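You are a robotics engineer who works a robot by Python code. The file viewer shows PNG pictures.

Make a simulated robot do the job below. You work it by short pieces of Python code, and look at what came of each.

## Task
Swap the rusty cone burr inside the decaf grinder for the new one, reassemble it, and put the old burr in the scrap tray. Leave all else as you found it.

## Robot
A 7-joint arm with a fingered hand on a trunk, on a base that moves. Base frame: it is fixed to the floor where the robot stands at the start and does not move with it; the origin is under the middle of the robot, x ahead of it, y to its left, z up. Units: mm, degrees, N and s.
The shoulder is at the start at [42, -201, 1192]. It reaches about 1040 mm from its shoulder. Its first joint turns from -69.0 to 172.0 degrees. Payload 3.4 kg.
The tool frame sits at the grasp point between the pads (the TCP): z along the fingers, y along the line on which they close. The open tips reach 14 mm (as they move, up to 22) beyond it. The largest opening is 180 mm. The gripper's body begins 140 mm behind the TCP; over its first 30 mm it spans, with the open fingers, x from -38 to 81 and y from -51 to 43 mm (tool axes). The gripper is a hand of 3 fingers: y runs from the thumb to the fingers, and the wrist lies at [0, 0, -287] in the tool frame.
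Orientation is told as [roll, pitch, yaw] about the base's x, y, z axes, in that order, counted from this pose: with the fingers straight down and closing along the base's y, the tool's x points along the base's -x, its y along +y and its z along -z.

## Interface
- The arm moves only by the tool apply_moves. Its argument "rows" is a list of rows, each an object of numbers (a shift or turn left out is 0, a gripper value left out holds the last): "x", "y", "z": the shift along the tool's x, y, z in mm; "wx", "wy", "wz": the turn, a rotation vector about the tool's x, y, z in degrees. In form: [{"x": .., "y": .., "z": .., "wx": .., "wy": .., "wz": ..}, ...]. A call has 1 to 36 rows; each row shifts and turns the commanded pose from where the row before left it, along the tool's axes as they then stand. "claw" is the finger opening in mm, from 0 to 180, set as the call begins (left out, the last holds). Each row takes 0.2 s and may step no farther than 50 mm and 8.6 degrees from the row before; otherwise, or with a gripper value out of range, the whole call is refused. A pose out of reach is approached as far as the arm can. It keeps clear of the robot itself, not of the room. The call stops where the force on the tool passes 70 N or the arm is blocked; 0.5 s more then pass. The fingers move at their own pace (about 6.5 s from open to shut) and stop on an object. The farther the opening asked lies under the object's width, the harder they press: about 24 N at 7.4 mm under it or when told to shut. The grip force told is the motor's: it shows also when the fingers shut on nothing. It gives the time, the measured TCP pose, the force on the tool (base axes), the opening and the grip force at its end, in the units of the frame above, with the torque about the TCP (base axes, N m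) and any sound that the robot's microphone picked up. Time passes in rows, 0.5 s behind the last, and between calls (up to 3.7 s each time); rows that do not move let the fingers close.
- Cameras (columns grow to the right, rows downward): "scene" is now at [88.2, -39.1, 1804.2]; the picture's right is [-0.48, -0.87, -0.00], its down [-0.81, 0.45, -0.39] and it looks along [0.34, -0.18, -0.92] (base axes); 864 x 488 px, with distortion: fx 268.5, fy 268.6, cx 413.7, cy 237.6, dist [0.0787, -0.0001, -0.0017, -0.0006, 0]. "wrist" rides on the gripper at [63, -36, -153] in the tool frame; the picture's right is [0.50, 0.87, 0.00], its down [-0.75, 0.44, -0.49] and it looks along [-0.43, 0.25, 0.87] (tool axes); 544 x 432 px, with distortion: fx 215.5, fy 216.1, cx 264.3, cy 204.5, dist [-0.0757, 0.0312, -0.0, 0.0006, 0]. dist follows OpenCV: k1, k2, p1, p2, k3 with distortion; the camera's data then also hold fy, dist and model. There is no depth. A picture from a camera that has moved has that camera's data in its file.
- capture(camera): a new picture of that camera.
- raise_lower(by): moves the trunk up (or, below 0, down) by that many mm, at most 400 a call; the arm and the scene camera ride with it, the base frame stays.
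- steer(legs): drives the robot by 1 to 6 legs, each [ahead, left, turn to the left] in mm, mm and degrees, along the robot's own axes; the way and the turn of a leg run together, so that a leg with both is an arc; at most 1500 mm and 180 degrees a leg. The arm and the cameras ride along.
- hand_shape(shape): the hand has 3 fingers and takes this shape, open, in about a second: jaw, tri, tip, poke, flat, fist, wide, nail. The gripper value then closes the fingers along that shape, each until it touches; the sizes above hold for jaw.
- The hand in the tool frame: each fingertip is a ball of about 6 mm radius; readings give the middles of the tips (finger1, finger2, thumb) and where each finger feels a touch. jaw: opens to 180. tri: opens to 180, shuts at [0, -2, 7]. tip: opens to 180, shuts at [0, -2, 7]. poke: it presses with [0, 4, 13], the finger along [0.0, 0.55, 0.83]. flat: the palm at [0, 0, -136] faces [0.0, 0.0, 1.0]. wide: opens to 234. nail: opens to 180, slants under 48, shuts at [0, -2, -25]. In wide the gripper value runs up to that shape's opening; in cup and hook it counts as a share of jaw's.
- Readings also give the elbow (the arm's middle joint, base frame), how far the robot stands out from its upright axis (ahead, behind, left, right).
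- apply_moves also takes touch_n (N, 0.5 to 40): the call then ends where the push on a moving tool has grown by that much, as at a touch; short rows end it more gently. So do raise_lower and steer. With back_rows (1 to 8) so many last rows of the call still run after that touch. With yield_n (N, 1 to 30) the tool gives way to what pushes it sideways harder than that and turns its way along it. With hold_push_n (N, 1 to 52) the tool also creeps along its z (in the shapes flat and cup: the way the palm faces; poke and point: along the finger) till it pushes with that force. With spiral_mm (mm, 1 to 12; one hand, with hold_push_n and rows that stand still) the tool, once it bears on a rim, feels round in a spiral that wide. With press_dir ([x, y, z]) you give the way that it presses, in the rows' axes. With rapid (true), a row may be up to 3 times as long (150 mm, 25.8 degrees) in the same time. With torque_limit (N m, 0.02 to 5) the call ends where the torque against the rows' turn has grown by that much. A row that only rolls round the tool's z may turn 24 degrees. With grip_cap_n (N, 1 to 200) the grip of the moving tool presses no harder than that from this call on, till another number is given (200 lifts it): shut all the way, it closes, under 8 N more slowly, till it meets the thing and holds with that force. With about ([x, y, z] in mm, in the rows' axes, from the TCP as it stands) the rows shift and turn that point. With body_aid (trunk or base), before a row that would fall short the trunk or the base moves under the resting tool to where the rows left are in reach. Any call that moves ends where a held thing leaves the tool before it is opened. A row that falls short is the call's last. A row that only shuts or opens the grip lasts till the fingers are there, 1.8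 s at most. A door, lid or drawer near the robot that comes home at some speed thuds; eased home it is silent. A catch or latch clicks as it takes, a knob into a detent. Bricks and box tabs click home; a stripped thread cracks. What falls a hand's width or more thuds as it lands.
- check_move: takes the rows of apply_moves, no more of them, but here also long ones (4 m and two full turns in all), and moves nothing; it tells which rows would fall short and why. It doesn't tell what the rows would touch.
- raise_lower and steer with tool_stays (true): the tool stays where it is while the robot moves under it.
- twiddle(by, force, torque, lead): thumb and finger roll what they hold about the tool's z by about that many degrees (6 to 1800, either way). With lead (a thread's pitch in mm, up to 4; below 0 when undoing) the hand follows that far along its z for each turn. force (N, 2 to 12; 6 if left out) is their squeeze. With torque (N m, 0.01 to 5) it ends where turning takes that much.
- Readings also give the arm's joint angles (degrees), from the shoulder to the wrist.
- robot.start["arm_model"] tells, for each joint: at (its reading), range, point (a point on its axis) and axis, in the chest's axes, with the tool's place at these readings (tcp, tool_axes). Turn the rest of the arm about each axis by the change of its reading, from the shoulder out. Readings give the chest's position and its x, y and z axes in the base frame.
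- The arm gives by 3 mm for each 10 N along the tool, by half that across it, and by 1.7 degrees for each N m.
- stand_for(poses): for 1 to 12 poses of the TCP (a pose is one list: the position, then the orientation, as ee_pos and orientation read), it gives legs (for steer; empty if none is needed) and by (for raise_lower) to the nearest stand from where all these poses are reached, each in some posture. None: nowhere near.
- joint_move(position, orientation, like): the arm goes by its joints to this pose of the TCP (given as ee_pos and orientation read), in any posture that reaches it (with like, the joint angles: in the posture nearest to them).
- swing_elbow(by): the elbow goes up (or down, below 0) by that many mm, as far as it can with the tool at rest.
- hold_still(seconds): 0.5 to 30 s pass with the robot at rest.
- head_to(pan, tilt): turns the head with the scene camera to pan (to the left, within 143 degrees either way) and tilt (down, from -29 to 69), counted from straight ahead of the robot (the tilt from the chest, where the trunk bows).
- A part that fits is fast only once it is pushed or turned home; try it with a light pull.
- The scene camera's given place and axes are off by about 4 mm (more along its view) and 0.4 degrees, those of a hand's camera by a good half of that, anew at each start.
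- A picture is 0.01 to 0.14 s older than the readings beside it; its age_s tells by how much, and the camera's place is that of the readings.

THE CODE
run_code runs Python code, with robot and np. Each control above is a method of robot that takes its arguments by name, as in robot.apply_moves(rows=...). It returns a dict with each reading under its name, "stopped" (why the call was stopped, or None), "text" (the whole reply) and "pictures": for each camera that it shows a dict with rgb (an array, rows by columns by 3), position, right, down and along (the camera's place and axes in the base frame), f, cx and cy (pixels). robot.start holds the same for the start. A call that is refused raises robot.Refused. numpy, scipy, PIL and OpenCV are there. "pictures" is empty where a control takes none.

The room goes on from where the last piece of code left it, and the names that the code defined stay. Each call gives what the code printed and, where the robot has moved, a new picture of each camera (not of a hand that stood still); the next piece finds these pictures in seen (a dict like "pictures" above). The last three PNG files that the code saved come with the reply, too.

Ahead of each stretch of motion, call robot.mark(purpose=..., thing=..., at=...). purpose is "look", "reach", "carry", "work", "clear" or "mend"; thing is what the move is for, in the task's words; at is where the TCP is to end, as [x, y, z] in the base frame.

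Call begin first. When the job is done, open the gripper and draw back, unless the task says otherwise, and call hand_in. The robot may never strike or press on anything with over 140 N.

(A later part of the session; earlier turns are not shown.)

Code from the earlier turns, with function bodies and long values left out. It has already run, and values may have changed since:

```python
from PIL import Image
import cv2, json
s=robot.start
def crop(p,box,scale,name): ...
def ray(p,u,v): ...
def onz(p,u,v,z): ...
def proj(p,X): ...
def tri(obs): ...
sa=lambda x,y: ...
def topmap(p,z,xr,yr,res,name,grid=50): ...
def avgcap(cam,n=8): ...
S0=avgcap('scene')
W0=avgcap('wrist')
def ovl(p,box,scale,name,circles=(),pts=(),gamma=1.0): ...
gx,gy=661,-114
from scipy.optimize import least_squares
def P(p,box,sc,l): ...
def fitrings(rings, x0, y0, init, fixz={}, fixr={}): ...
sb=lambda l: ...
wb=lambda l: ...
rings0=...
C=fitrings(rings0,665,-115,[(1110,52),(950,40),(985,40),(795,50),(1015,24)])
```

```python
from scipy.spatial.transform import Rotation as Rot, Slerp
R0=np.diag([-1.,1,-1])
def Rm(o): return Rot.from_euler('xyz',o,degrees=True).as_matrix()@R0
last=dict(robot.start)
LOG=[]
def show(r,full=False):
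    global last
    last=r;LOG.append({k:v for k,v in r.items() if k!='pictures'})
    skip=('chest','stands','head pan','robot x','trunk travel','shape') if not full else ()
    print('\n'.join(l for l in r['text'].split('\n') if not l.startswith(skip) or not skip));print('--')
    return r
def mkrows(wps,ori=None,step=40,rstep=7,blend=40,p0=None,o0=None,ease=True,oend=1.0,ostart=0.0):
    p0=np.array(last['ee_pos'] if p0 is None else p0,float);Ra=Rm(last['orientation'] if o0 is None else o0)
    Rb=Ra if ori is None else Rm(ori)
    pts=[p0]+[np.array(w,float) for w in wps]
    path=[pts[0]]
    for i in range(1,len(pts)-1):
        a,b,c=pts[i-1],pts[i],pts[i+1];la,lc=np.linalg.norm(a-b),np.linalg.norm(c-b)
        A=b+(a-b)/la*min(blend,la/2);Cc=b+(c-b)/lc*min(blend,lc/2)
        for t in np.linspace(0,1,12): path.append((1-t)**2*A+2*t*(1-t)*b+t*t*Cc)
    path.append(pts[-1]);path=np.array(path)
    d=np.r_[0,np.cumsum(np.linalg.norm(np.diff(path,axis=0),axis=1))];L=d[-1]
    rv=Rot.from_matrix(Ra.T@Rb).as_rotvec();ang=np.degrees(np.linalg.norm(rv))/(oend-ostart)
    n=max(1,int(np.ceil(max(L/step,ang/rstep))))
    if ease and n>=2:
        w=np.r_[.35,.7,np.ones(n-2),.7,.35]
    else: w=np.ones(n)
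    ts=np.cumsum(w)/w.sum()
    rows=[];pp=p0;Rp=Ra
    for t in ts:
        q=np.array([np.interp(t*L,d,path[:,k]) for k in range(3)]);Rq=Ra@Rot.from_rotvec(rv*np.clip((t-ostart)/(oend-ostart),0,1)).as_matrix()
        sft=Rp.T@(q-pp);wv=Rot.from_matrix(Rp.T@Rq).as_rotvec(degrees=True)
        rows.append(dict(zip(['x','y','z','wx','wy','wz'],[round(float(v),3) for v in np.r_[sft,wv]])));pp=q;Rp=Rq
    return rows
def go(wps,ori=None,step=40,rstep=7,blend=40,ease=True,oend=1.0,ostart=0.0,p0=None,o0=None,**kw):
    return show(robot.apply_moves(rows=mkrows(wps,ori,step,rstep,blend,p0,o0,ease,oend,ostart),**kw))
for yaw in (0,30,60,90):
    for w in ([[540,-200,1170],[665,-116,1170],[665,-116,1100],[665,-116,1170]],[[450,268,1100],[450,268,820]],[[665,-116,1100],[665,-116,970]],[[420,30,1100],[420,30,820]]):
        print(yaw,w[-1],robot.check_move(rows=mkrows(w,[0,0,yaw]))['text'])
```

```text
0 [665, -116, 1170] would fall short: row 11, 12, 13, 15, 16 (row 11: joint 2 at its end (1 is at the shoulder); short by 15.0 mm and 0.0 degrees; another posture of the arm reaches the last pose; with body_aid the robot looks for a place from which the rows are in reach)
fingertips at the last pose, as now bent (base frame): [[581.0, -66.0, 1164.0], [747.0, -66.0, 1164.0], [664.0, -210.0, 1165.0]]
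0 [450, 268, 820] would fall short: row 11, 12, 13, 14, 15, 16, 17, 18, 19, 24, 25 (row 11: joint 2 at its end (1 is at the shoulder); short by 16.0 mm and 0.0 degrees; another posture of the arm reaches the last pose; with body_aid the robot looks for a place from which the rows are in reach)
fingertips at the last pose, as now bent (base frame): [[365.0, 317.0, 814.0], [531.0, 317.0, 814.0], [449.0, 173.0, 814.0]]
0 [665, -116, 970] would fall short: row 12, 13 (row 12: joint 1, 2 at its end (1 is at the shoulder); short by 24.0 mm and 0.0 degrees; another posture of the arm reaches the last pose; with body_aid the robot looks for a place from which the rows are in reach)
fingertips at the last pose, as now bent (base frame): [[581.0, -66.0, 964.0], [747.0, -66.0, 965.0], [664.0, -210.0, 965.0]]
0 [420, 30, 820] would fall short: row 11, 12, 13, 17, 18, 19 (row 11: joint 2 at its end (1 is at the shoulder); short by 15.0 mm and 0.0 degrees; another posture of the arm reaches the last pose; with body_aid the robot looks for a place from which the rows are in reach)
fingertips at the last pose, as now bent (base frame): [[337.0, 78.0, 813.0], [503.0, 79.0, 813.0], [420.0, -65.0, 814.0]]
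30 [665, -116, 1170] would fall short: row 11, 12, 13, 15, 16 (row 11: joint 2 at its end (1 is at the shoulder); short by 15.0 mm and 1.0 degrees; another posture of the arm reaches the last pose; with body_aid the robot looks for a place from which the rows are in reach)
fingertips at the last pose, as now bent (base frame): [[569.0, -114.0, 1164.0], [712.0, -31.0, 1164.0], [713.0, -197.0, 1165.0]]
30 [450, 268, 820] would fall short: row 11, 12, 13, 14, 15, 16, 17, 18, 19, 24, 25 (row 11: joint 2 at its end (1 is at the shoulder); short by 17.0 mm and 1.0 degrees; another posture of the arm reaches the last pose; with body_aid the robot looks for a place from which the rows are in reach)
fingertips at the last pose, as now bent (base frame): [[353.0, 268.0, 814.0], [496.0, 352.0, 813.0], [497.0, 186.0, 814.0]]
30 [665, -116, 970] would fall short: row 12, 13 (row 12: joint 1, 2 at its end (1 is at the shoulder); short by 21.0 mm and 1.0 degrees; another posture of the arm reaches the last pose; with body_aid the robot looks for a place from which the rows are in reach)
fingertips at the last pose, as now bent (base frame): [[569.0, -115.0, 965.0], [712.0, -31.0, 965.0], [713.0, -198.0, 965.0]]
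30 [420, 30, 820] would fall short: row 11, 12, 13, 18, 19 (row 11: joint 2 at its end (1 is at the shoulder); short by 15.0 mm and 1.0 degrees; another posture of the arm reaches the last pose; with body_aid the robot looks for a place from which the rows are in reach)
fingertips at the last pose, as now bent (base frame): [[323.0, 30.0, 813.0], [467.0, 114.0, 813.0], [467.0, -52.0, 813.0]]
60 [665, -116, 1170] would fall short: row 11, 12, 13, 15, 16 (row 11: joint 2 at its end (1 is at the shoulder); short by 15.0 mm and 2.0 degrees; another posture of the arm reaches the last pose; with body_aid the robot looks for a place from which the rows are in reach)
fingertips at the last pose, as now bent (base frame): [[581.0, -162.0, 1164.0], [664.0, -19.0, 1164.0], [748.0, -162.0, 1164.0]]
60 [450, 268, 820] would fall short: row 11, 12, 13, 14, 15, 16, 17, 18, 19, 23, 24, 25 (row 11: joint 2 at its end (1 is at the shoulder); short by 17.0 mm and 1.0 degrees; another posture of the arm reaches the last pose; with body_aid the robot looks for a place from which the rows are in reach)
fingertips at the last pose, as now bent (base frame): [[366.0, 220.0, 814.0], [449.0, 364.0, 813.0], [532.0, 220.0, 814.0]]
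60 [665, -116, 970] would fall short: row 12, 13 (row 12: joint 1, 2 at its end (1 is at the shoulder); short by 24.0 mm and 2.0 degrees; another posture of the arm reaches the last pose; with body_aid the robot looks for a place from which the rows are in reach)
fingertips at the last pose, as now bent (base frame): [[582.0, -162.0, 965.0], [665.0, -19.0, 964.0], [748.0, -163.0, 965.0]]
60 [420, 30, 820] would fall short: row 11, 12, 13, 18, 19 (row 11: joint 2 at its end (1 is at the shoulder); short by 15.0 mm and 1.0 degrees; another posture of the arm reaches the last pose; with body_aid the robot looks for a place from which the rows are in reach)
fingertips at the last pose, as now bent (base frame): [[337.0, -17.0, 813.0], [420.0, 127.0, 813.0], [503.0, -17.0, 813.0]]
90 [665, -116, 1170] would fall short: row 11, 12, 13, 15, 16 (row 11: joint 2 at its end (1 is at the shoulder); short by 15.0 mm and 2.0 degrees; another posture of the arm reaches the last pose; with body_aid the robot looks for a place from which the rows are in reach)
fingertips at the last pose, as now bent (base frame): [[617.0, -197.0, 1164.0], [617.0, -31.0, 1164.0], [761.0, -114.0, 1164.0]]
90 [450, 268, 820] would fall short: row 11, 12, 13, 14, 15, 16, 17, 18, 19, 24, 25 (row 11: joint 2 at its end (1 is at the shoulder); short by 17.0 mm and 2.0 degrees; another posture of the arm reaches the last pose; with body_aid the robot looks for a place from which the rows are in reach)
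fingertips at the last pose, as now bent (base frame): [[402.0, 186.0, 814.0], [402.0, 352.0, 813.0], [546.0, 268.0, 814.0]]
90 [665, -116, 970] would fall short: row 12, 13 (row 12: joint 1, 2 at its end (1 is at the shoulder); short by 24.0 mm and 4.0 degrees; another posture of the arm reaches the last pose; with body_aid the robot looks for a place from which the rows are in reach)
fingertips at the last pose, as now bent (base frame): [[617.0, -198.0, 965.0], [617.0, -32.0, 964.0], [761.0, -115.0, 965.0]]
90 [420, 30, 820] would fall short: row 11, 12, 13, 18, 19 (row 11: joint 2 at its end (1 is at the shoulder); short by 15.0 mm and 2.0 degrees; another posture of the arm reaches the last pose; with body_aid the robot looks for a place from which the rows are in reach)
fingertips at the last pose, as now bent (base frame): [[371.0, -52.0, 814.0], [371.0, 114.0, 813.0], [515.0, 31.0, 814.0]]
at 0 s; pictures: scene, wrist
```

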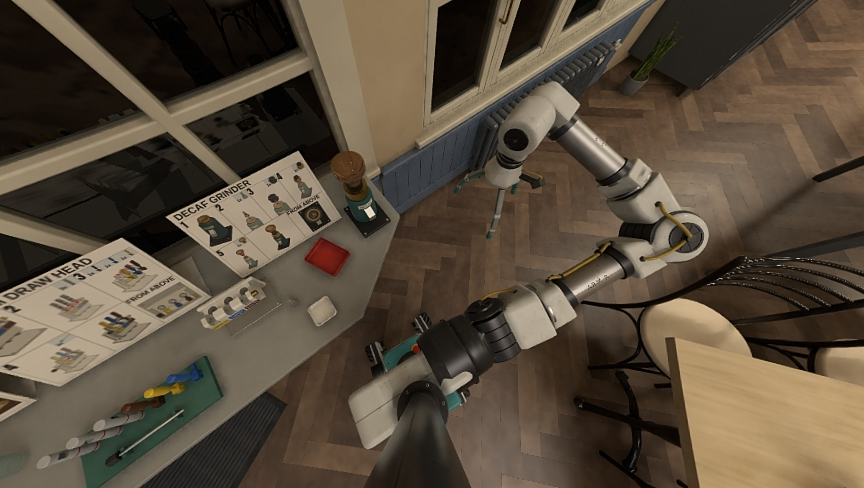

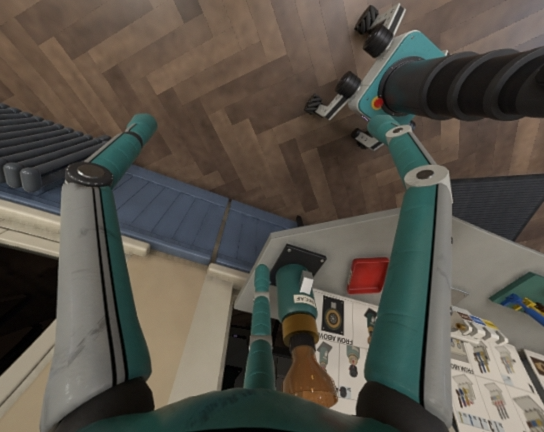

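```python
AM=s['arm_model'];q0=np.array(AM['at']);rg=np.array(AM['range']);PT=np.array(AM['point']);AX=np.array(AM['axis']);AX=AX/np.linalg.norm(AX,axis=1)[:,None]
def fk(q):
    R=np.eye(3);t=np.zeros(3);js=[]
    for i in range(7):
        js.append(R@PT[i]+t)
        Ri=Rot.from_rotvec(AX[i]*np.radians(q[i]-q0[i])).as_matrix()
        t=R@(PT[i]-Ri@PT[i])+t;R=R@Ri
    return R@np.array(AM['tcp'])+t,R@np.array(AM['tool_axes']).T,np.array(js)
Cp=np.array(s['chest position']);CR=np.array(s['chest axes']).T
def ik(pos,ori,stand=(0,0,0,0),qi=None):
    Rz=Rot.from_euler('z',stand[2],degrees=True).as_matrix();cp=Rz@Cp+[stand[0],stand[1],stand[3]];cr=Rz@CR
    pt=cr.T@(np.array(pos)-cp);Rt=cr.T@Rm(ori)
    def f(q):
        p,R,_=fk(q);m=np.minimum(q-rg[:,0],rg[:,1]-q)
        return np.r_[p-pt,Rot.from_matrix(Rt.T@R).as_rotvec()*300,np.exp(-m/12)*1.0]
    r=least_squares(f,q0 if qi is None else qi,bounds=(rg[:,0],rg[:,1]),max_nfev=150)
    q=r.x;m=np.minimum(q-rg[:,0],rg[:,1]-q)
    return q.round(0),round(np.linalg.norm(r.fun[:6]),1),round(m.min()),(cr@fk(q)[2][3]+cp).round()
T=[[665,-116,1170],[665,-116,970],[450,268,950],[450,268,815],[560,100,830],[420,20,1100],[420,20,815]]
for st in [(0,0,0,0),(0,0,0,120),(-10,-50,25,60),(0,-70,35,60),(0,-70,45,60),(0,-70,45,0)]:
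    print(st)
    for t in T: print('  ',t,*ik(t,[0,0,60],st))
print(robot.stand_for(poses=[t+[0,0,60] for t in T])['text'])
ovl(W0,(280,0,544,260),4.5,'a.png',gamma=.6)
ovl(S0,(200,240,700,488),2.8,'b.png',gamma=.6)
```

```text
(0, 0, 0, 0)
   [665, -116, 1170] [-62. 147.  87.  66. -75. 100.  65.] 53.4 0 [ 354. -383. 1329.]
   [665, -116, 970] [-66. 147.  66.  74. -70.  78.  66.] 34.7 0 [ 365. -386. 1295.]
   [450, 268, 950] [-66. 147.  73. 114. -73.  52. 105.] 227.9 0 [ 365. -385. 1299.]
   [450, 268, 815] [-66. 147.  60. 116. -78.  40. 104.] 259.3 0 [ 365. -387. 1292.]
   [560, 100, 830] [-66. 147.  57. 103. -75.  49.  91.] 150.8 0 [ 365. -388. 1291.]
   [420, 20, 1100] [-58. 147.  85. 107. -64.  88. 103.] 39.7 0 [ 345. -384. 1348.]
   [420, 20, 815] [-66. 147.  55. 116. -83.  53. 105.] 73.8 0 [ 365. -388. 1290.]
(0, 0, 0, 120)
   [665, -116, 1170] [-66. 147.  77.  70. -73.  89.  66.] 34.3 0 [ 364. -384. 1421.]
   [665, -116, 970] [-66. 147.  49.  80. -66.  58.  65.] 56.8 0 [ 365. -390. 1407.]
   [450, 268, 950] [-66. 147.  61. 115. -77.  41. 104.] 254.6 0 [ 365. -387. 1413.]
   [450, 268, 815] [  68.  -14.  -86.   57. -117.   84.  101.] 0.0 9 [ 371.  -77. 1151.]
   [560, 100, 830] [  79.    6.  -97.   64. -100.   76.   89.] 0.0 29 [ 414. -213. 1209.]
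   [420, 20, 1100] [-66. 147.  78. 112. -74.  78. 106.] 37.9 0 [ 364. -384. 1422.]
   [420, 20, 815] [  77.   23. -101.   98. -108.   76.  109.] 0.0 39 [ 391. -322. 1201.]
(-10, -50, 25, 60)
   [665, -116, 1170] [-42. 131.  48.  74. -62.  92.  70.] 0.0 16 [ 419. -373. 1427.]
   [665, -116, 970] [ 107.   58. -109.   82.  -82.   83.   77.] 0.0 32 [ 450. -398. 1295.]
   [450, 268, 950] [-66. 147.  64. 102. -74.  57. 117.] 128.1 0 [ 484. -246. 1354.]
   [450, 268, 815] [  86.    9. -100.   70.  -94.   76.  117.] 0.0 32 [ 469.  -78. 1189.]
   [560, 100, 830] [  89.   33. -103.   81.  -92.   74.  104.] 0.0 41 [ 497. -237. 1216.]
   [420, 20, 1100] [-47. 136.  63. 114. -65.  81. 117.] 0.0 11 [ 436. -335. 1427.]
   [420, 20, 815] [  85.   45. -102.  112. -103.   75.  124.] 0.0 32 [ 481. -318. 1200.]
(0, -70, 35, 60)
   [665, -116, 1170] [-24. 124.  29.  82. -61.  90.  74.] 0.0 23 [ 436. -390. 1439.]
   [665, -116, 970] [ 95.  72. -90.  90. -90.  90.  82.] 0.0 25 [ 475. -418. 1254.]
   [450, 268, 950] [-66. 147.  62.  98. -74.  62. 123.] 80.7 0 [ 521. -177. 1353.]
   [450, 268, 815] [ 84.  19. -98.  76. -97.  77. 123.] 0.0 38 [ 505.  -75. 1184.]
   [560, 100, 830] [ 86.  44. -98.  88. -95.  76. 110.] 0.0 39 [ 532. -244. 1207.]
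   [420, 20, 1100] [-40. 129.  56. 119. -64.  81. 122.] 0.0 18 [ 473. -331. 1426.]
   [420, 20, 815] [  81.   54.  -99.  117. -106.   77.  131.] 0.0 27 [ 518. -311. 1192.]
(0, -70, 45, 60)
   [665, -116, 1170] [  2. 121.   0.  88. -59.  89.  73.] 0.0 26 [ 434. -389. 1447.]
   [665, -116, 970] [ 107.   88. -103.   95.  -89.   90.   83.] 0.0 25 [ 477. -419. 1256.]
   [450, 268, 950] [-66. 147.  59.  93. -73.  68. 127.] 17.3 0 [ 532.  -85. 1352.]
   [450, 268, 815] [  87.   31. -102.   84.  -94.   74.  129.] 0.0 41 [ 536.  -63. 1204.]
   [560, 100, 830] [  72.   59.  -80.   95. -102.   82.  112.] 0.0 33 [ 543. -252. 1173.]
   [420, 20, 1100] [-26. 118.  43. 125. -65.  84. 125.] 0.0 19 [ 490. -329. 1414.]
   [420, 20, 815] [  62.   67.  -79.  123. -110.   82.  131.] 0.0 21 [ 523. -316. 1165.]
(0, -70, 45, 0)
   [665, -116, 1170] [  2. 125.   2.  83. -55.  94.  70.] 0.0 21 [ 422. -375. 1414.]
   [665, -116, 970] [ 124.   87. -112.   94.  -88.   98.   83.] 0.0 17 [ 479. -416. 1208.]
   [450, 268, 950] [-66. 147.  67.  90. -73.  78. 127.] 6.7 0 [ 531.  -84. 1296.]
   [450, 268, 815] [  93.   32. -103.   87.  -90.   77.  129.] 0.0 38 [ 541.  -68. 1181.]
   [560, 100, 830] [  93.   60. -100.   98.  -92.   80.  113.] 0.0 35 [ 552. -251. 1183.]
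   [420, 20, 1100] [-18. 121.  41. 121. -58.  88. 122.] 0.0 23 [ 471. -334. 1384.]
   [420, 20, 815] [  76.   69.  -84.  127. -102.   85.  132.] 0.0 17 [ 530. -317. 1143.]
legs: [[75.0, 0.0, 0.0]]
by: 0.0
at 0 s; pictures: scene, wrist, a.png, b.png
```

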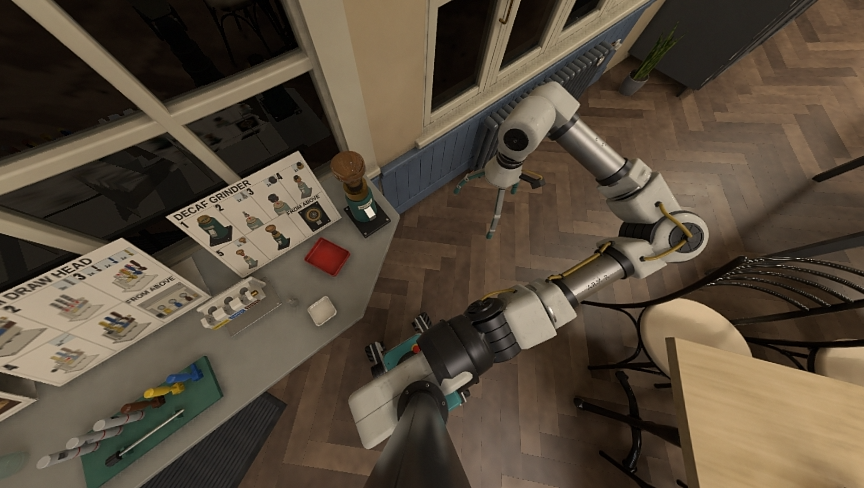

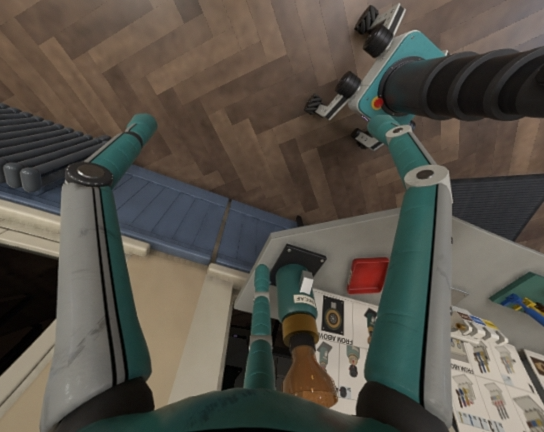

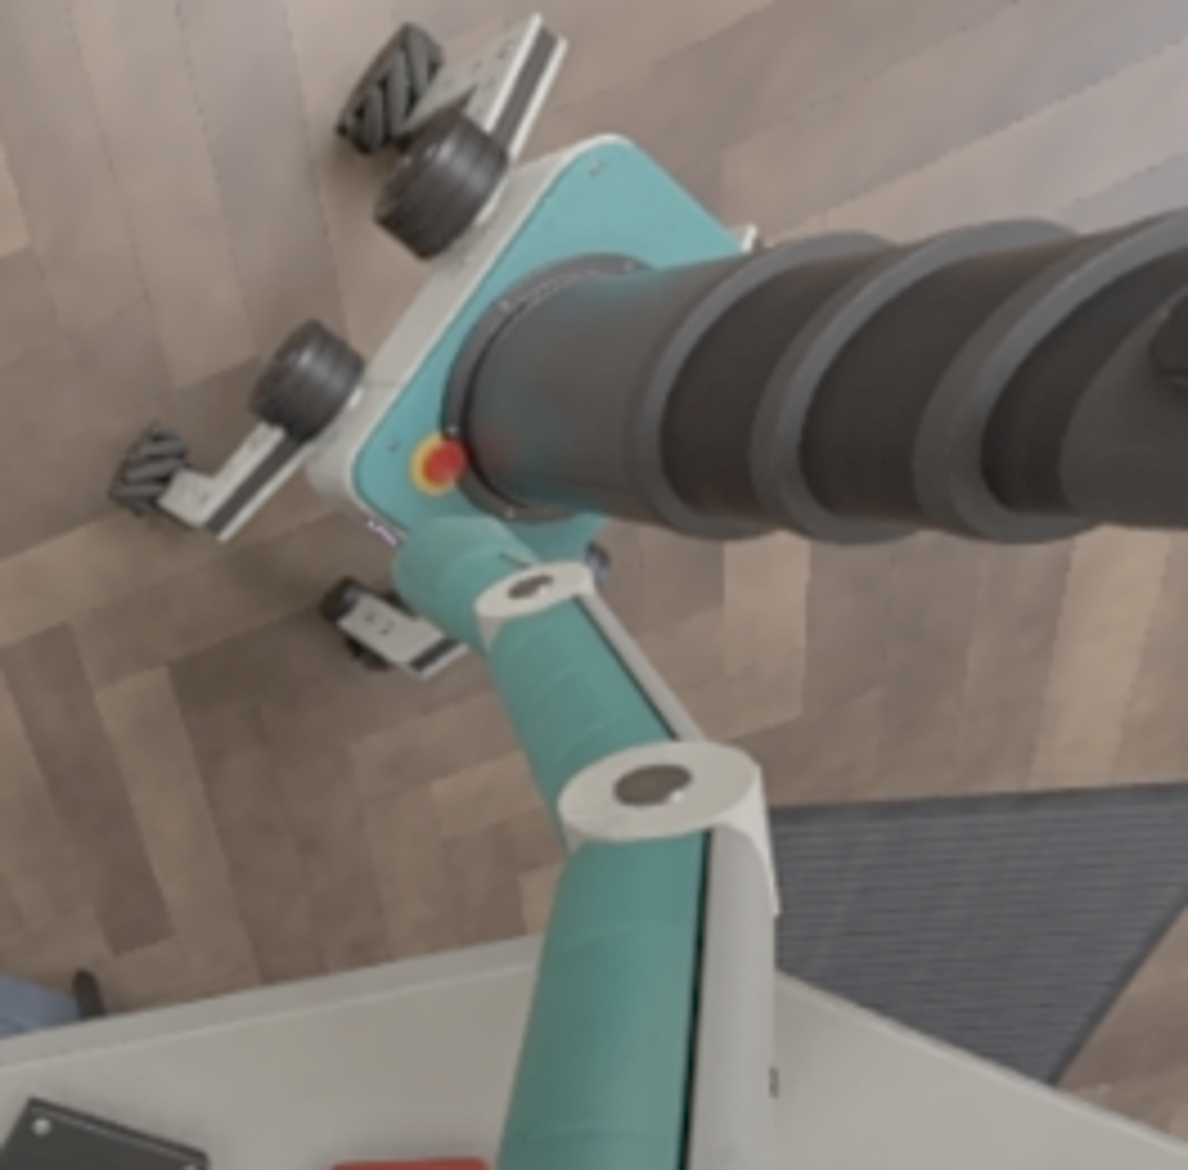

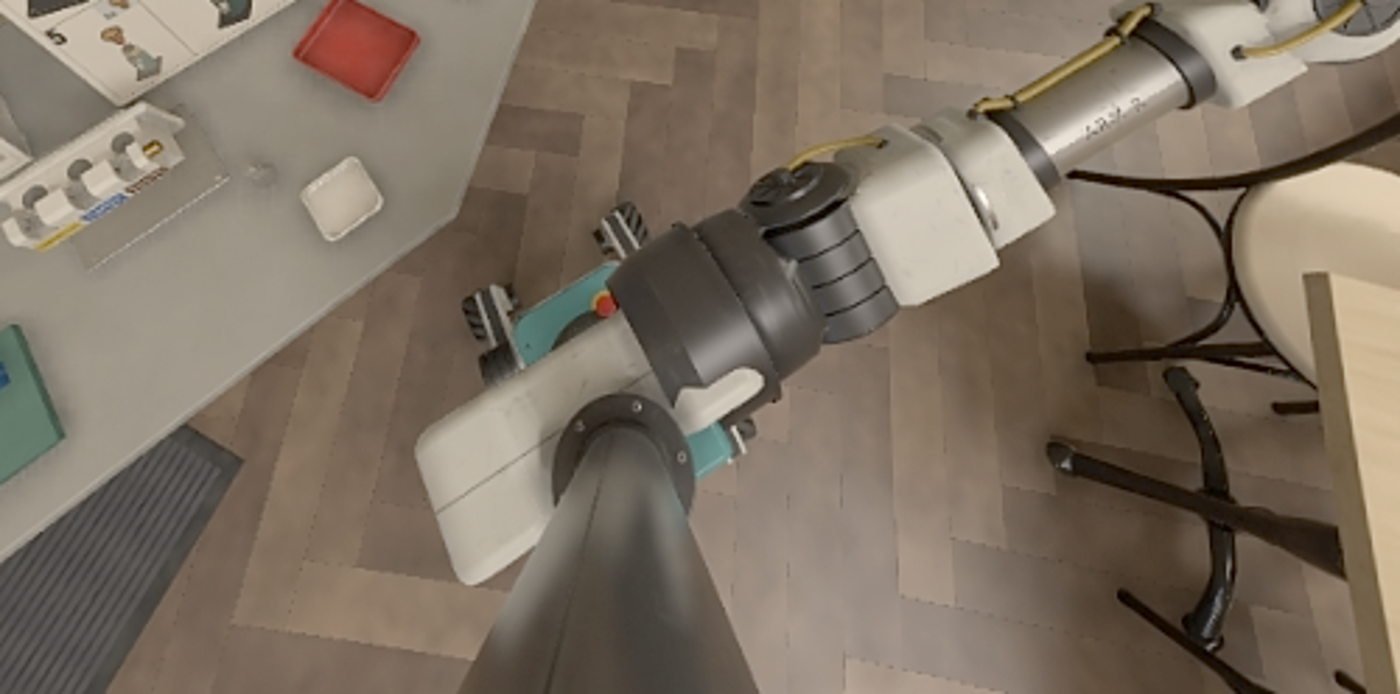

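```python
qB=np.array([100,45,-100,80,-90,85,80.])
for st in [(0,0,0,0),(0,0,0,80),(0,0,20,0),(0,0,20,80),(0,-20,28,0),(0,-20,28,80)]:
    print(st)
    for t in T: print('  ',t,*ik(t,[0,0,60],st,qB))
```

```text
(0, 0, 0, 0)
   [665, -116, 1170] [ 129.   18. -123.   48.  -52.   98.   53.] 0.0 17 [ 361. -293. 1391.]
   [665, -116, 970] [ 111.   26. -112.   63.  -70.   84.   64.] 0.0 31 [ 390. -343. 1282.]
   [450, 268, 950] [103. -13. -95.  66. -79.  87. 107.] 0.0 10 [ 407.  -86. 1249.]
   [450, 268, 815] [ 84. -13. -91.  64. -99.  87. 107.] 0.0 10 [ 405.  -85. 1128.]
   [560, 100, 830] [  95.    8. -103.   71.  -85.   78.   92.] 0.0 31 [ 428. -224. 1189.]
   [420, 20, 1100] [ 133.   24. -108.  101.  -56.   83.  100.] 0.0 32 [ 334. -327. 1412.]
   [420, 20, 815] [  96.   23. -106.  105.  -93.   75.  112.] 0.0 39 [ 408. -324. 1195.]
(0, 0, 0, 80)
   [665, -116, 1170] [ 122.   22. -118.   57.  -60.   91.   59.] 0.0 24 [ 373. -321. 1433.]
   [665, -116, 970] [ 102.   27. -108.   64.  -77.   80.   65.] 0.0 35 [ 398. -347. 1310.]
   [450, 268, 950] [ 92. -13. -93.  66. -91.  87. 108.] 0.0 10 [ 411.  -86. 1257.]
   [450, 268, 815] [  73.  -13.  -88.   60. -111.   86.  104.] 0.0 10 [ 385.  -81. 1141.]
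   [560, 100, 830] [ 84.   7. -99.  67. -95.  77.  91.] 0.0 30 [ 422. -218. 1202.]
   [420, 20, 1100] [ 123.   24. -108.  105.  -65.   79.  105.] 0.0 36 [ 365. -329. 1442.]
   [420, 20, 815] [  85.   23. -104.  101. -102.   74.  111.] 0.0 41 [ 403. -321. 1205.]
(0, 0, 20, 0)
   [665, -116, 1170] [ 139.   46. -126.   68.  -62.  100.   65.] 0.0 15 [ 400. -344. 1380.]
   [665, -116, 970] [ 116.   56. -113.   81.  -77.   87.   72.] 0.0 28 [ 426. -381. 1269.]
   [450, 268, 950] [ 111.   10. -107.   82.  -72.   79.  117.] 0.0 33 [ 470.  -84. 1294.]
   [450, 268, 815] [  94.   10. -103.   80.  -88.   77.  120.] 0.0 33 [ 482.  -78. 1182.]
   [560, 100, 830] [  97.   34. -105.   88.  -87.   76.  103.] 0.0 39 [ 489. -240. 1200.]
   [420, 20, 1100] [ 137.   46. -112.  113.  -60.   88.  111.] 0.0 27 [ 404. -337. 1381.]
   [420, 20, 815] [  95.   47. -106.  118.  -97.   76.  122.] 0.0 26 [ 465. -323. 1190.]
(0, 0, 20, 80)
   [665, -116, 1170] [ 131.   51. -121.   75.  -69.   95.   69.] 0.0 20 [ 412. -365. 1416.]
   [665, -116, 970] [ 104.   57. -108.   82.  -83.   82.   73.] 0.0 33 [ 432. -382. 1305.]
   [450, 268, 950] [ 101.   10. -105.   82.  -81.   78.  119.] 0.0 33 [ 481.  -80. 1309.]
   [450, 268, 815] [  83.   10. -100.   76.  -98.   76.  118.] 0.0 33 [ 474.  -76. 1194.]
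   [560, 100, 830] [  87.   33. -102.   84.  -95.   73.  102.] 0.0 42 [ 487. -233. 1222.]
   [420, 20, 1100] [ 126.   47. -111.  118.  -69.   84.  116.] 0.0 26 [ 429. -336. 1414.]
   [420, 20, 815] [  83.   46. -104.  114. -106.   74.  121.] 0.0 30 [ 461. -318. 1210.]
(0, -20, 28, 0)
   [665, -116, 1170] [ 144.   55. -128.   73.  -66.  103.   69.] 0.0 12 [ 423. -363. 1365.]
   [665, -116, 970] [ 119.   66. -114.   86.  -80.   89.   76.] 0.0 26 [ 443. -396. 1257.]
   [450, 268, 950] [ 111.   17. -108.   85.  -72.   79.  121.] 0.0 36 [ 492.  -82. 1294.]
   [450, 268, 815] [  95.   17. -105.   83.  -88.   76.  123.] 0.0 39 [ 504.  -74. 1188.]
   [560, 100, 830] [  97.   43. -105.   91.  -88.   77.  106.] 0.0 38 [ 512. -244. 1198.]
   [420, 20, 1100] [ 139.   52. -113.  116.  -61.   91.  117.] 0.0 24 [ 437. -337. 1367.]
   [420, 20, 815] [  95.   54. -106.  121.  -98.   77.  126.] 0.0 23 [ 491. -319. 1187.]
(0, -20, 28, 80)
   [665, -116, 1170] [ 136.   61. -123.   80.  -72.   98.   73.] 0.0 17 [ 433. -382. 1400.]
   [665, -116, 970] [ 106.   67. -108.   87.  -85.   83.   77.] 0.0 32 [ 448. -397. 1298.]
   [450, 268, 950] [ 102.   17. -106.   84.  -81.   77.  123.] 0.0 38 [ 502.  -77. 1312.]
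   [450, 268, 815] [  85.   16. -102.   78.  -96.   74.  122.] 0.0 39 [ 496.  -71. 1203.]
   [560, 100, 830] [  86.   41. -101.   88.  -96.   73.  106.] 0.0 42 [ 510. -237. 1223.]
   [420, 20, 1100] [ 128.   54. -112.  121.  -70.   86.  121.] 0.0 23 [ 459. -335. 1403.]
   [420, 20, 815] [  82.   53. -103.  117. -107.   74.  125.] 0.0 27 [ 488. -313. 1211.]
at 0 s; pictures: none, as the robot has not moved
```

```python
robot.mark(purpose='reach',thing='hopper of the decaf grinder',at=[665,-116,1105])
r=show(robot.steer(legs=[[0,0,20]]),True)
S1=avgcap('scene');W1=avgcap('wrist')
ovl(W1,(100,180,544,432),3.2,'a.png',C,gamma=.8)
```

```text
time_s: 1.6
ee_pos: [445.3, -274.2, 1120.4]
orientation: [0.1, 0.1, 20.3]
wrist_force: [-0.3, -0.4, 0.6]
moment: [0.0, 0.02, -0.01]
gripper_width: 180.1
gripper_force: 0.1
shape: jaw
fingertips: [[82.5, 47.9, 7.1], [-82.5, 47.8, 6.8], [0.1, -95.6, 6.9]]
joint angles: [27.5, 101.8, 3.5, 113.2, -68.3, 110.0, 114.9]
elbow: [233.6, -528.8, 1278.6]
trunk travel left (down, up): [-300.0, 243.0]
robot x, y, heading: [0.9, -0.7, 20.3]
stands out: [416.0, 285.0, 264.0, 661.0]
chest position: [24.5, 1.1, 1192.4]
chest axes: [[0.9355, 0.3455, -0.0738], [-0.3461, 0.9382, 0.0058], [0.0712, 0.0201, 0.9973]]
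head pan, tilt: [-29.0, 67.1]
--
at 2 s; pictures: scene, wrist, a.png
```

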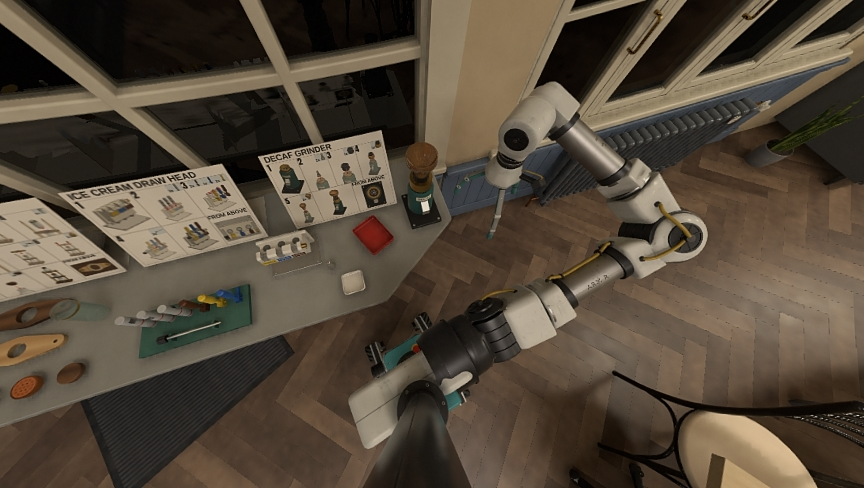

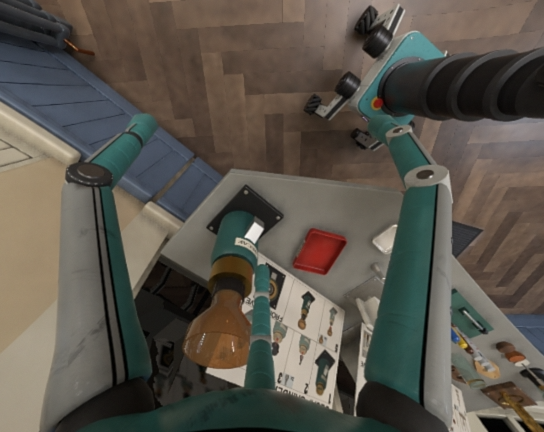

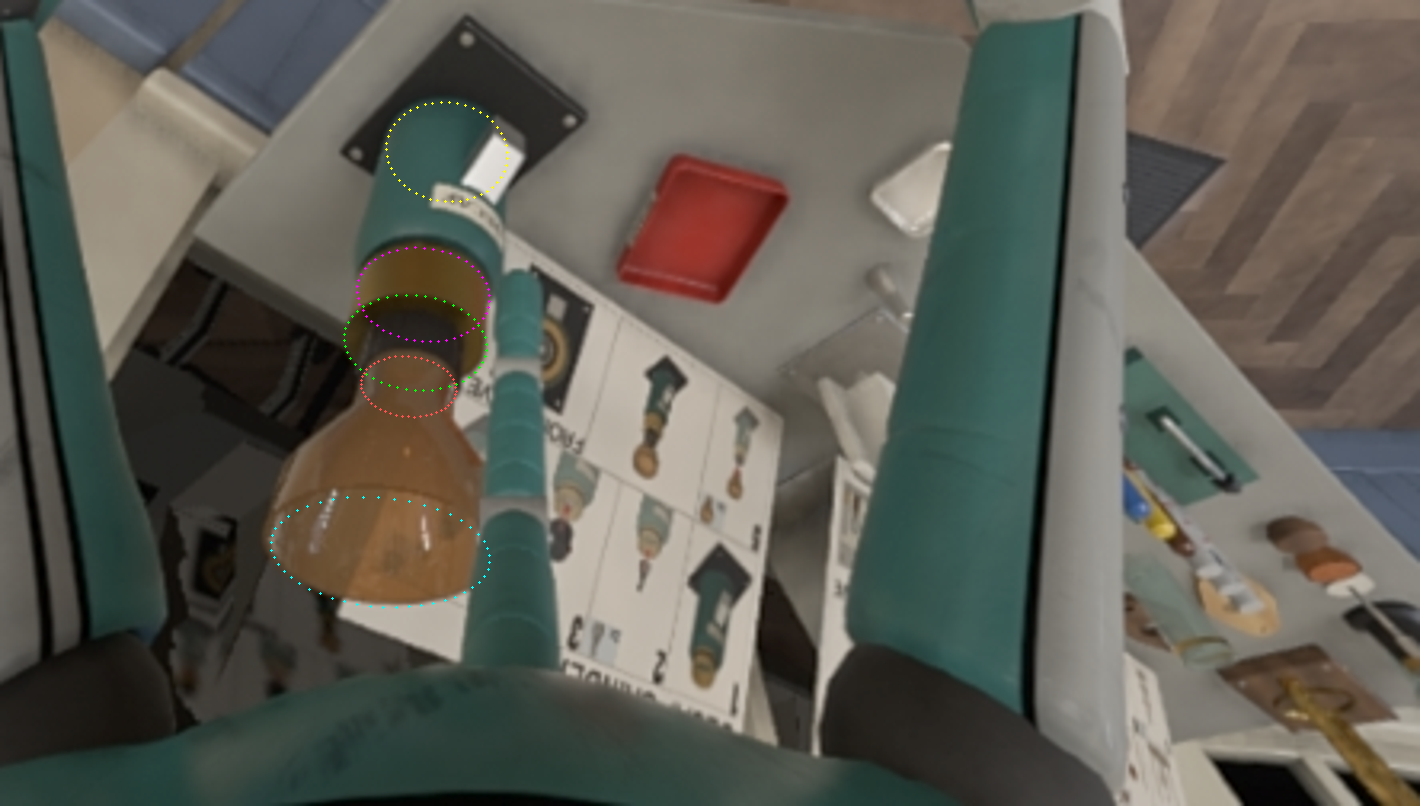

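```python
ovl(W1,(170,175,300,380),6,'a.png',gamma=.7)
ovl(W1,(280,215,400,300),11,'b.png',gamma=.8)
ovl(S1,(395,135,455,235),12,'c.png',C,gamma=.7)
ST=(2,-1,20.4,-1)
qn=np.array(last['joint angles'])
def fkb(q):
    cp=np.array(last['chest position']);cr=np.array(last['chest axes']).T
    p,R,js=fk(q);return cr@p+cp,cr@R,js@cr.T+cp
for tgt in ([620,-140,1175],[665,-116,1175]):
    qt=ik(tgt,[0,0,80],ST,qB);print(qt)
    for t in np.linspace(0,1,11):
        p,R,js=fkb(qn+(qt[0]-qn)*t);tips=np.array(last['fingertips'])@R.T+p
        print(p.round(),R[:,2].round(2),js[3].round(),tips.round().tolist())
```

```text
(array([ 145.,   53., -127.,   79.,  -64.,  102.,   49.]), np.float64(0.0), 13, array([ 377., -387., 1375.]))
[ 443. -269. 1123.] [ 0. -0. -1.] [ 236. -528. 1278.] [[349.0, -253.0, 1116.0], [504.0, -196.0, 1116.0], [476.0, -359.0, 1116.0]]
[ 455. -263. 1107.] [-0.04  0.12 -0.99] [ 243. -533. 1243.] [[360.0, -253.0, 1105.0], [510.0, -185.0, 1107.0], [494.0, -349.0, 1088.0]]
[ 470. -247. 1092.] [-0.08  0.22 -0.97] [ 260. -529. 1214.] [[375.0, -246.0, 1093.0], [517.0, -164.0, 1100.0], [517.0, -325.0, 1063.0]]
[ 487. -222. 1081.] [-0.13  0.29 -0.95] [ 284. -518. 1194.] [[392.0, -234.0, 1083.0], [523.0, -135.0, 1096.0], [542.0, -291.0, 1045.0]]
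[ 503. -193. 1076.] [-0.17  0.33 -0.93] [ 313. -502. 1186.] [[411.0, -217.0, 1076.0], [528.0, -103.0, 1096.0], [568.0, -252.0, 1036.0]]
[ 520. -163. 1076.] [-0.2   0.33 -0.92] [ 342. -482. 1191.] [[432.0, -200.0, 1074.0], [531.0, -71.0, 1099.0], [593.0, -211.0, 1036.0]]
[ 536. -137. 1082.] [-0.21  0.3  -0.93] [ 368. -460. 1210.] [[454.0, -186.0, 1077.0], [535.0, -44.0, 1105.0], [616.0, -175.0, 1044.0]]
[ 554. -119. 1093.] [-0.19  0.25 -0.95] [ 386. -438. 1240.] [[478.0, -177.0, 1086.0], [540.0, -26.0, 1112.0], [639.0, -148.0, 1060.0]]
[ 573. -112. 1110.] [-0.15  0.17 -0.97] [ 395. -418. 1280.] [[504.0, -178.0, 1102.0], [549.0, -20.0, 1123.0], [663.0, -134.0, 1085.0]]
[ 595. -119. 1136.] [-0.09  0.08 -0.99] [ 391. -401. 1326.] [[531.0, -190.0, 1128.0], [564.0, -29.0, 1139.0], [687.0, -138.0, 1119.0]]
[ 616. -143. 1173.] [-0.   -0.01 -1.  ] [ 373. -388. 1375.] [[555.0, -217.0, 1166.0], [583.0, -54.0, 1165.0], [711.0, -160.0, 1166.0]]
(array([ 140.,   46., -126.,   68.,  -62.,  101.,   45.]), np.float64(0.0), 14, array([ 402., -344., 1382.]))
[ 443. -269. 1123.] [ 0. -0. -1.] [ 236. -528. 1278.] [[349.0, -253.0, 1116.0], [504.0, -196.0, 1116.0], [476.0, -359.0, 1116.0]]
[ 459. -262. 1105.] [-0.05  0.14 -0.99] [ 246. -532. 1240.] [[364.0, -251.0, 1104.0], [515.0, -184.0, 1106.0], [498.0, -347.0, 1084.0]]
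[ 478. -243. 1088.] [-0.11  0.25 -0.96] [ 266. -527. 1207.] [[383.0, -242.0, 1092.0], [526.0, -160.0, 1098.0], [524.0, -320.0, 1056.0]]
[ 499. -215. 1076.] [-0.16  0.34 -0.93] [ 295. -513. 1186.] [[404.0, -227.0, 1080.0], [536.0, -129.0, 1093.0], [553.0, -283.0, 1035.0]]
[ 519. -182. 1069.] [-0.21  0.38 -0.9 ] [ 327. -493. 1177.] [[427.0, -206.0, 1072.0], [545.0, -92.0, 1093.0], [582.0, -238.0, 1023.0]]
[ 540. -147. 1068.] [-0.24  0.38 -0.89] [ 360. -468. 1183.] [[451.0, -184.0, 1068.0], [552.0, -56.0, 1095.0], [610.0, -193.0, 1022.0]]
[ 559. -116. 1073.] [-0.26  0.34 -0.9 ] [ 388. -440. 1203.] [[477.0, -165.0, 1070.0], [558.0, -25.0, 1100.0], [637.0, -152.0, 1029.0]]
[ 581.  -94. 1084.] [-0.24  0.28 -0.93] [ 409. -413. 1236.] [[505.0, -152.0, 1078.0], [567.0, -2.0, 1108.0], [664.0, -121.0, 1046.0]]
[ 605.  -84. 1103.] [-0.19  0.2  -0.96] [ 419. -386. 1280.] [[535.0, -150.0, 1096.0], [581.0, 7.0, 1120.0], [693.0, -106.0, 1073.0]]
[ 632.  -90. 1134.] [-0.11  0.11 -0.99] [ 416. -363. 1330.] [[567.0, -160.0, 1126.0], [601.0, 1.0, 1140.0], [724.0, -108.0, 1115.0]]
[ 659. -113. 1180.] [ 0.  0. -1.] [ 398. -344. 1384.] [[598.0, -186.0, 1173.0], [626.0, -24.0, 1174.0], [753.0, -129.0, 1174.0]]
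at 2 s; pictures: a.png, b.png, c.png
```

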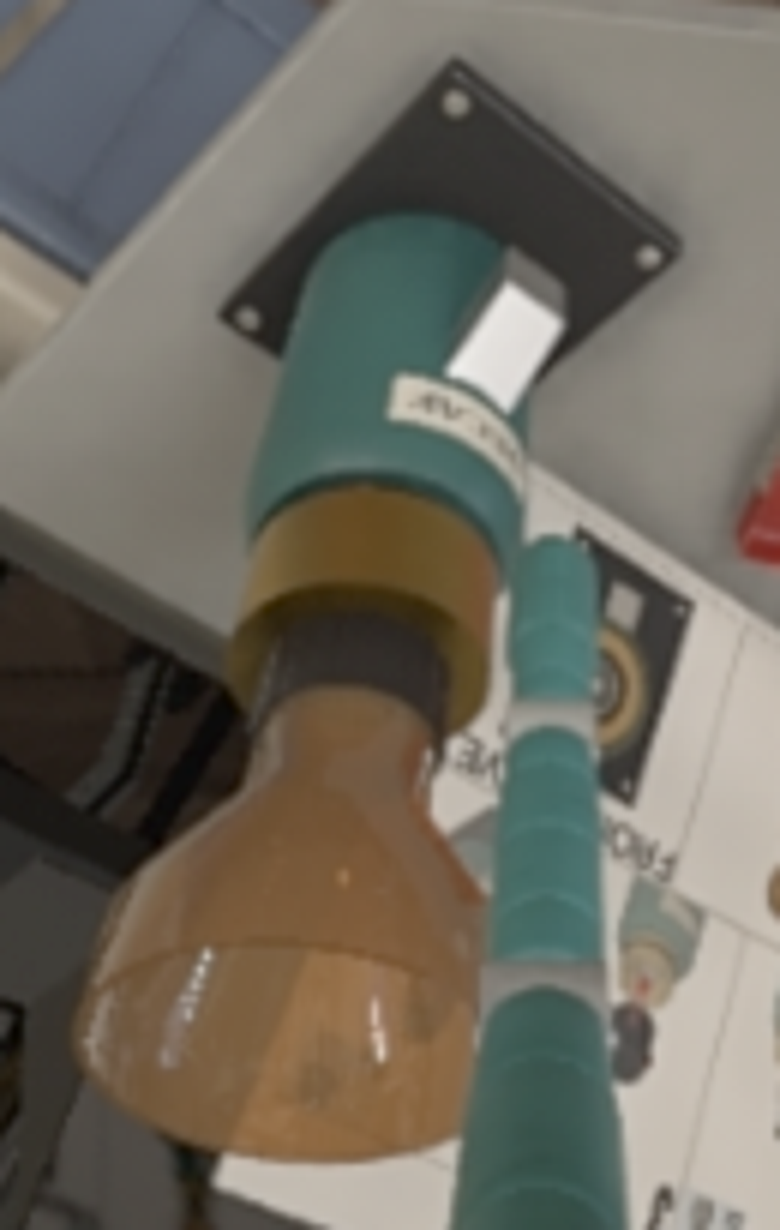

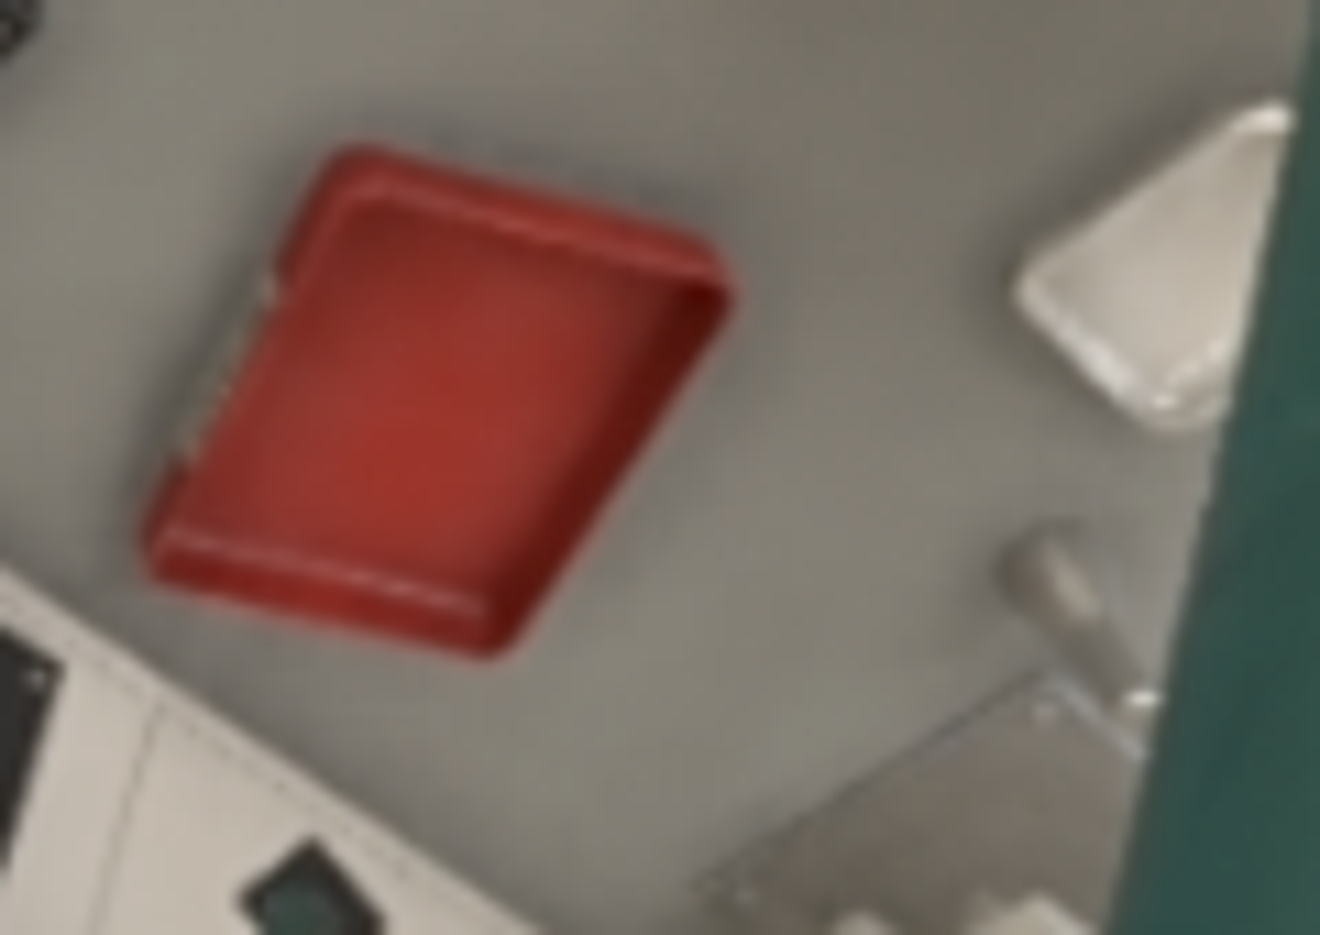

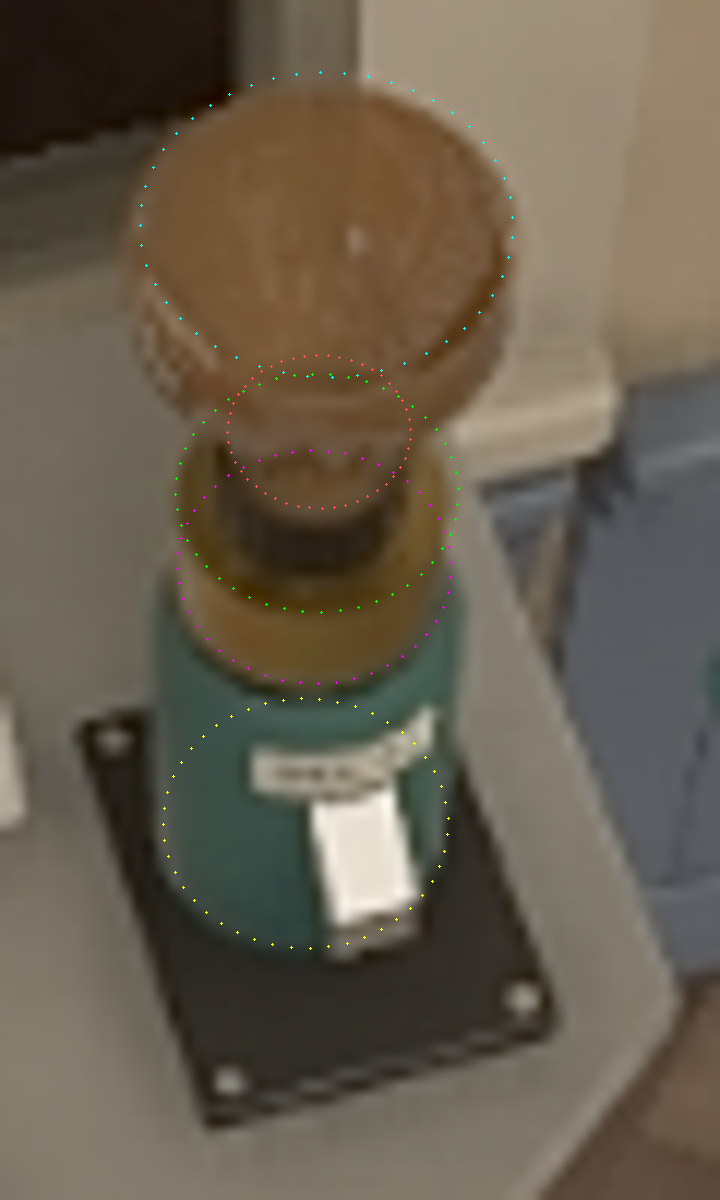

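```python
w1=lambda l:P(W1,(170,175),6,l)
rings1=[w1([(72,1030),(105,980),(180,948),(260,940),(350,948),(420,972),(470,1005),(100,1085),(180,1138),(310,1162),(440,1142)])+rings0[0][6:],
 w1([(255,555),(300,500),(370,484),(440,505),(495,575)])+rings0[1][5:],
 w1([(228,660),(262,605),(350,575),(440,600),(488,670),(470,720),(240,708)])+rings0[2][4:],
 w1([(320,260),(360,222),(420,212),(480,232)])+rings0[3][4:],
 w1([(265,725),(300,692),(345,683),(395,697),(428,735)])+rings0[4][3:]]
C=fitrings(rings1,665,-115,[(1110,52),(950,40),(985,40),(795,50),(1015,24)])
print(tri([w1([(455,102)])[0],wb([(222,97)])[0],P(S1,(395,135),12,[(523,998)])[0]]))
for tgt,yaw in (([490,-215,1160],40),([500,-200,1160],60),([490,-160,1160],40),([510,-220,1165],40),([490,-190,1165],30)):
    qt=ik(tgt,[0,0,yaw],ST,qB);print(tgt,yaw,qt)
    cl=[];zs=[]
    for t in np.linspace(0,1,21):
        p,R,js=fkb(qn+(qt[0]-qn)*t);tips=np.array(last['fingertips'])@R.T+p
        cl.append(np.linalg.norm(tips[:,:2]-[665,-116],axis=1).min()-60);zs.append(p[2])
    print('  clearance',round(min(cl)),'lowest',round(min(zs)))
```

```text
xy [ 653.7 -127.1] z,r [[1118.6, 50.1], [966.4, 39.9], [1005.6, 40.0], [813.6, 47.9], [1031.1, 23.8]] rms 0.89
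(array([ 585.2, -181.5,  796.5]), [3.5, 2.1, 1.7])
[490, -215, 1160] 40 (array([ 159.,   74., -126.,  104.,  -67.,  112.,  100.]), np.float64(0.0), 3, array([ 308., -487., 1304.]))
  clearance 88 lowest 1100
[500, -200, 1160] 60 (array([ 157.,   71., -126.,  103.,  -67.,  110.,   80.]), np.float64(0.0), 5, array([ 316., -477., 1317.]))
  clearance 94 lowest 1095
[490, -160, 1160] 40 (array([ 154.,   67., -124.,  105.,  -64.,  106.,  105.]), np.float64(0.0), 9, array([ 329., -459., 1335.]))
  clearance 92 lowest 1094
[510, -220, 1165] 40 (array([ 158.,   72., -127.,  100.,  -68.,  111.,   96.]), np.float64(0.0), 4, array([ 311., -482., 1312.]))
  clearance 66 lowest 1097
[490, -190, 1165] 30 (array([ 157.,   70., -125.,  104.,  -65.,  109.,  112.]), np.float64(0.0), 6, array([ 317., -474., 1322.]))
  clearance 71 lowest 1098
at 2 s; pictures: none, as the robot has not moved
```

```python
qt=ik([500,-160,1152],[0,0,50],ST,qB)[0]
r=show(robot.joint_move(position=[500,-160,1152],orientation=[0,0,50],like=[float(v) for v in qt]),True)
S2=avgcap('scene');W2=avgcap('wrist')
C=[(665.3,-116,z,r) for z,r in [[1112, 51], [957.4, 42.5], [995.5, 42.3], [800.4, 50.7], [1024.6, 26.6]]]
ovl(W2,(0,100,544,432),2.7,'a.png',C,gamma=.8)
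```

```text
time_s: 7.5
ee_pos: [499.6, -161.1, 1151.3]
orientation: [0.3, 0.2, 50.1]
wrist_force: [0.2, 0.5, -0.2]
moment: [-0.04, -0.02, 0.01]
gripper_width: 180.1
gripper_force: 0.1
shape: jaw
fingertips: [[82.5, 47.9, 7.1], [-82.5, 47.8, 6.8], [0.1, -95.6, 6.9]]
joint angles: [148.2, 66.4, -118.5, 103.7, -65.2, 106.7, 95.7]
elbow: [337.2, -453.9, 1328.6]
trunk travel left (down, up): [-300.0, 243.0]
robot x, y, heading: [0.7, -0.7, 20.3]
stands out: [507.0, 285.0, 264.0, 629.0]
chest position: [25.2, 2.6, 1191.3]
chest axes: [[0.9357, 0.3447, -0.0754], [-0.3453, 0.9385, 0.0055], [0.0726, 0.0209, 0.9971]]
head pan, tilt: [-29.0, 67.1]
--
at 7 s; pictures: scene, wrist, a.png
```

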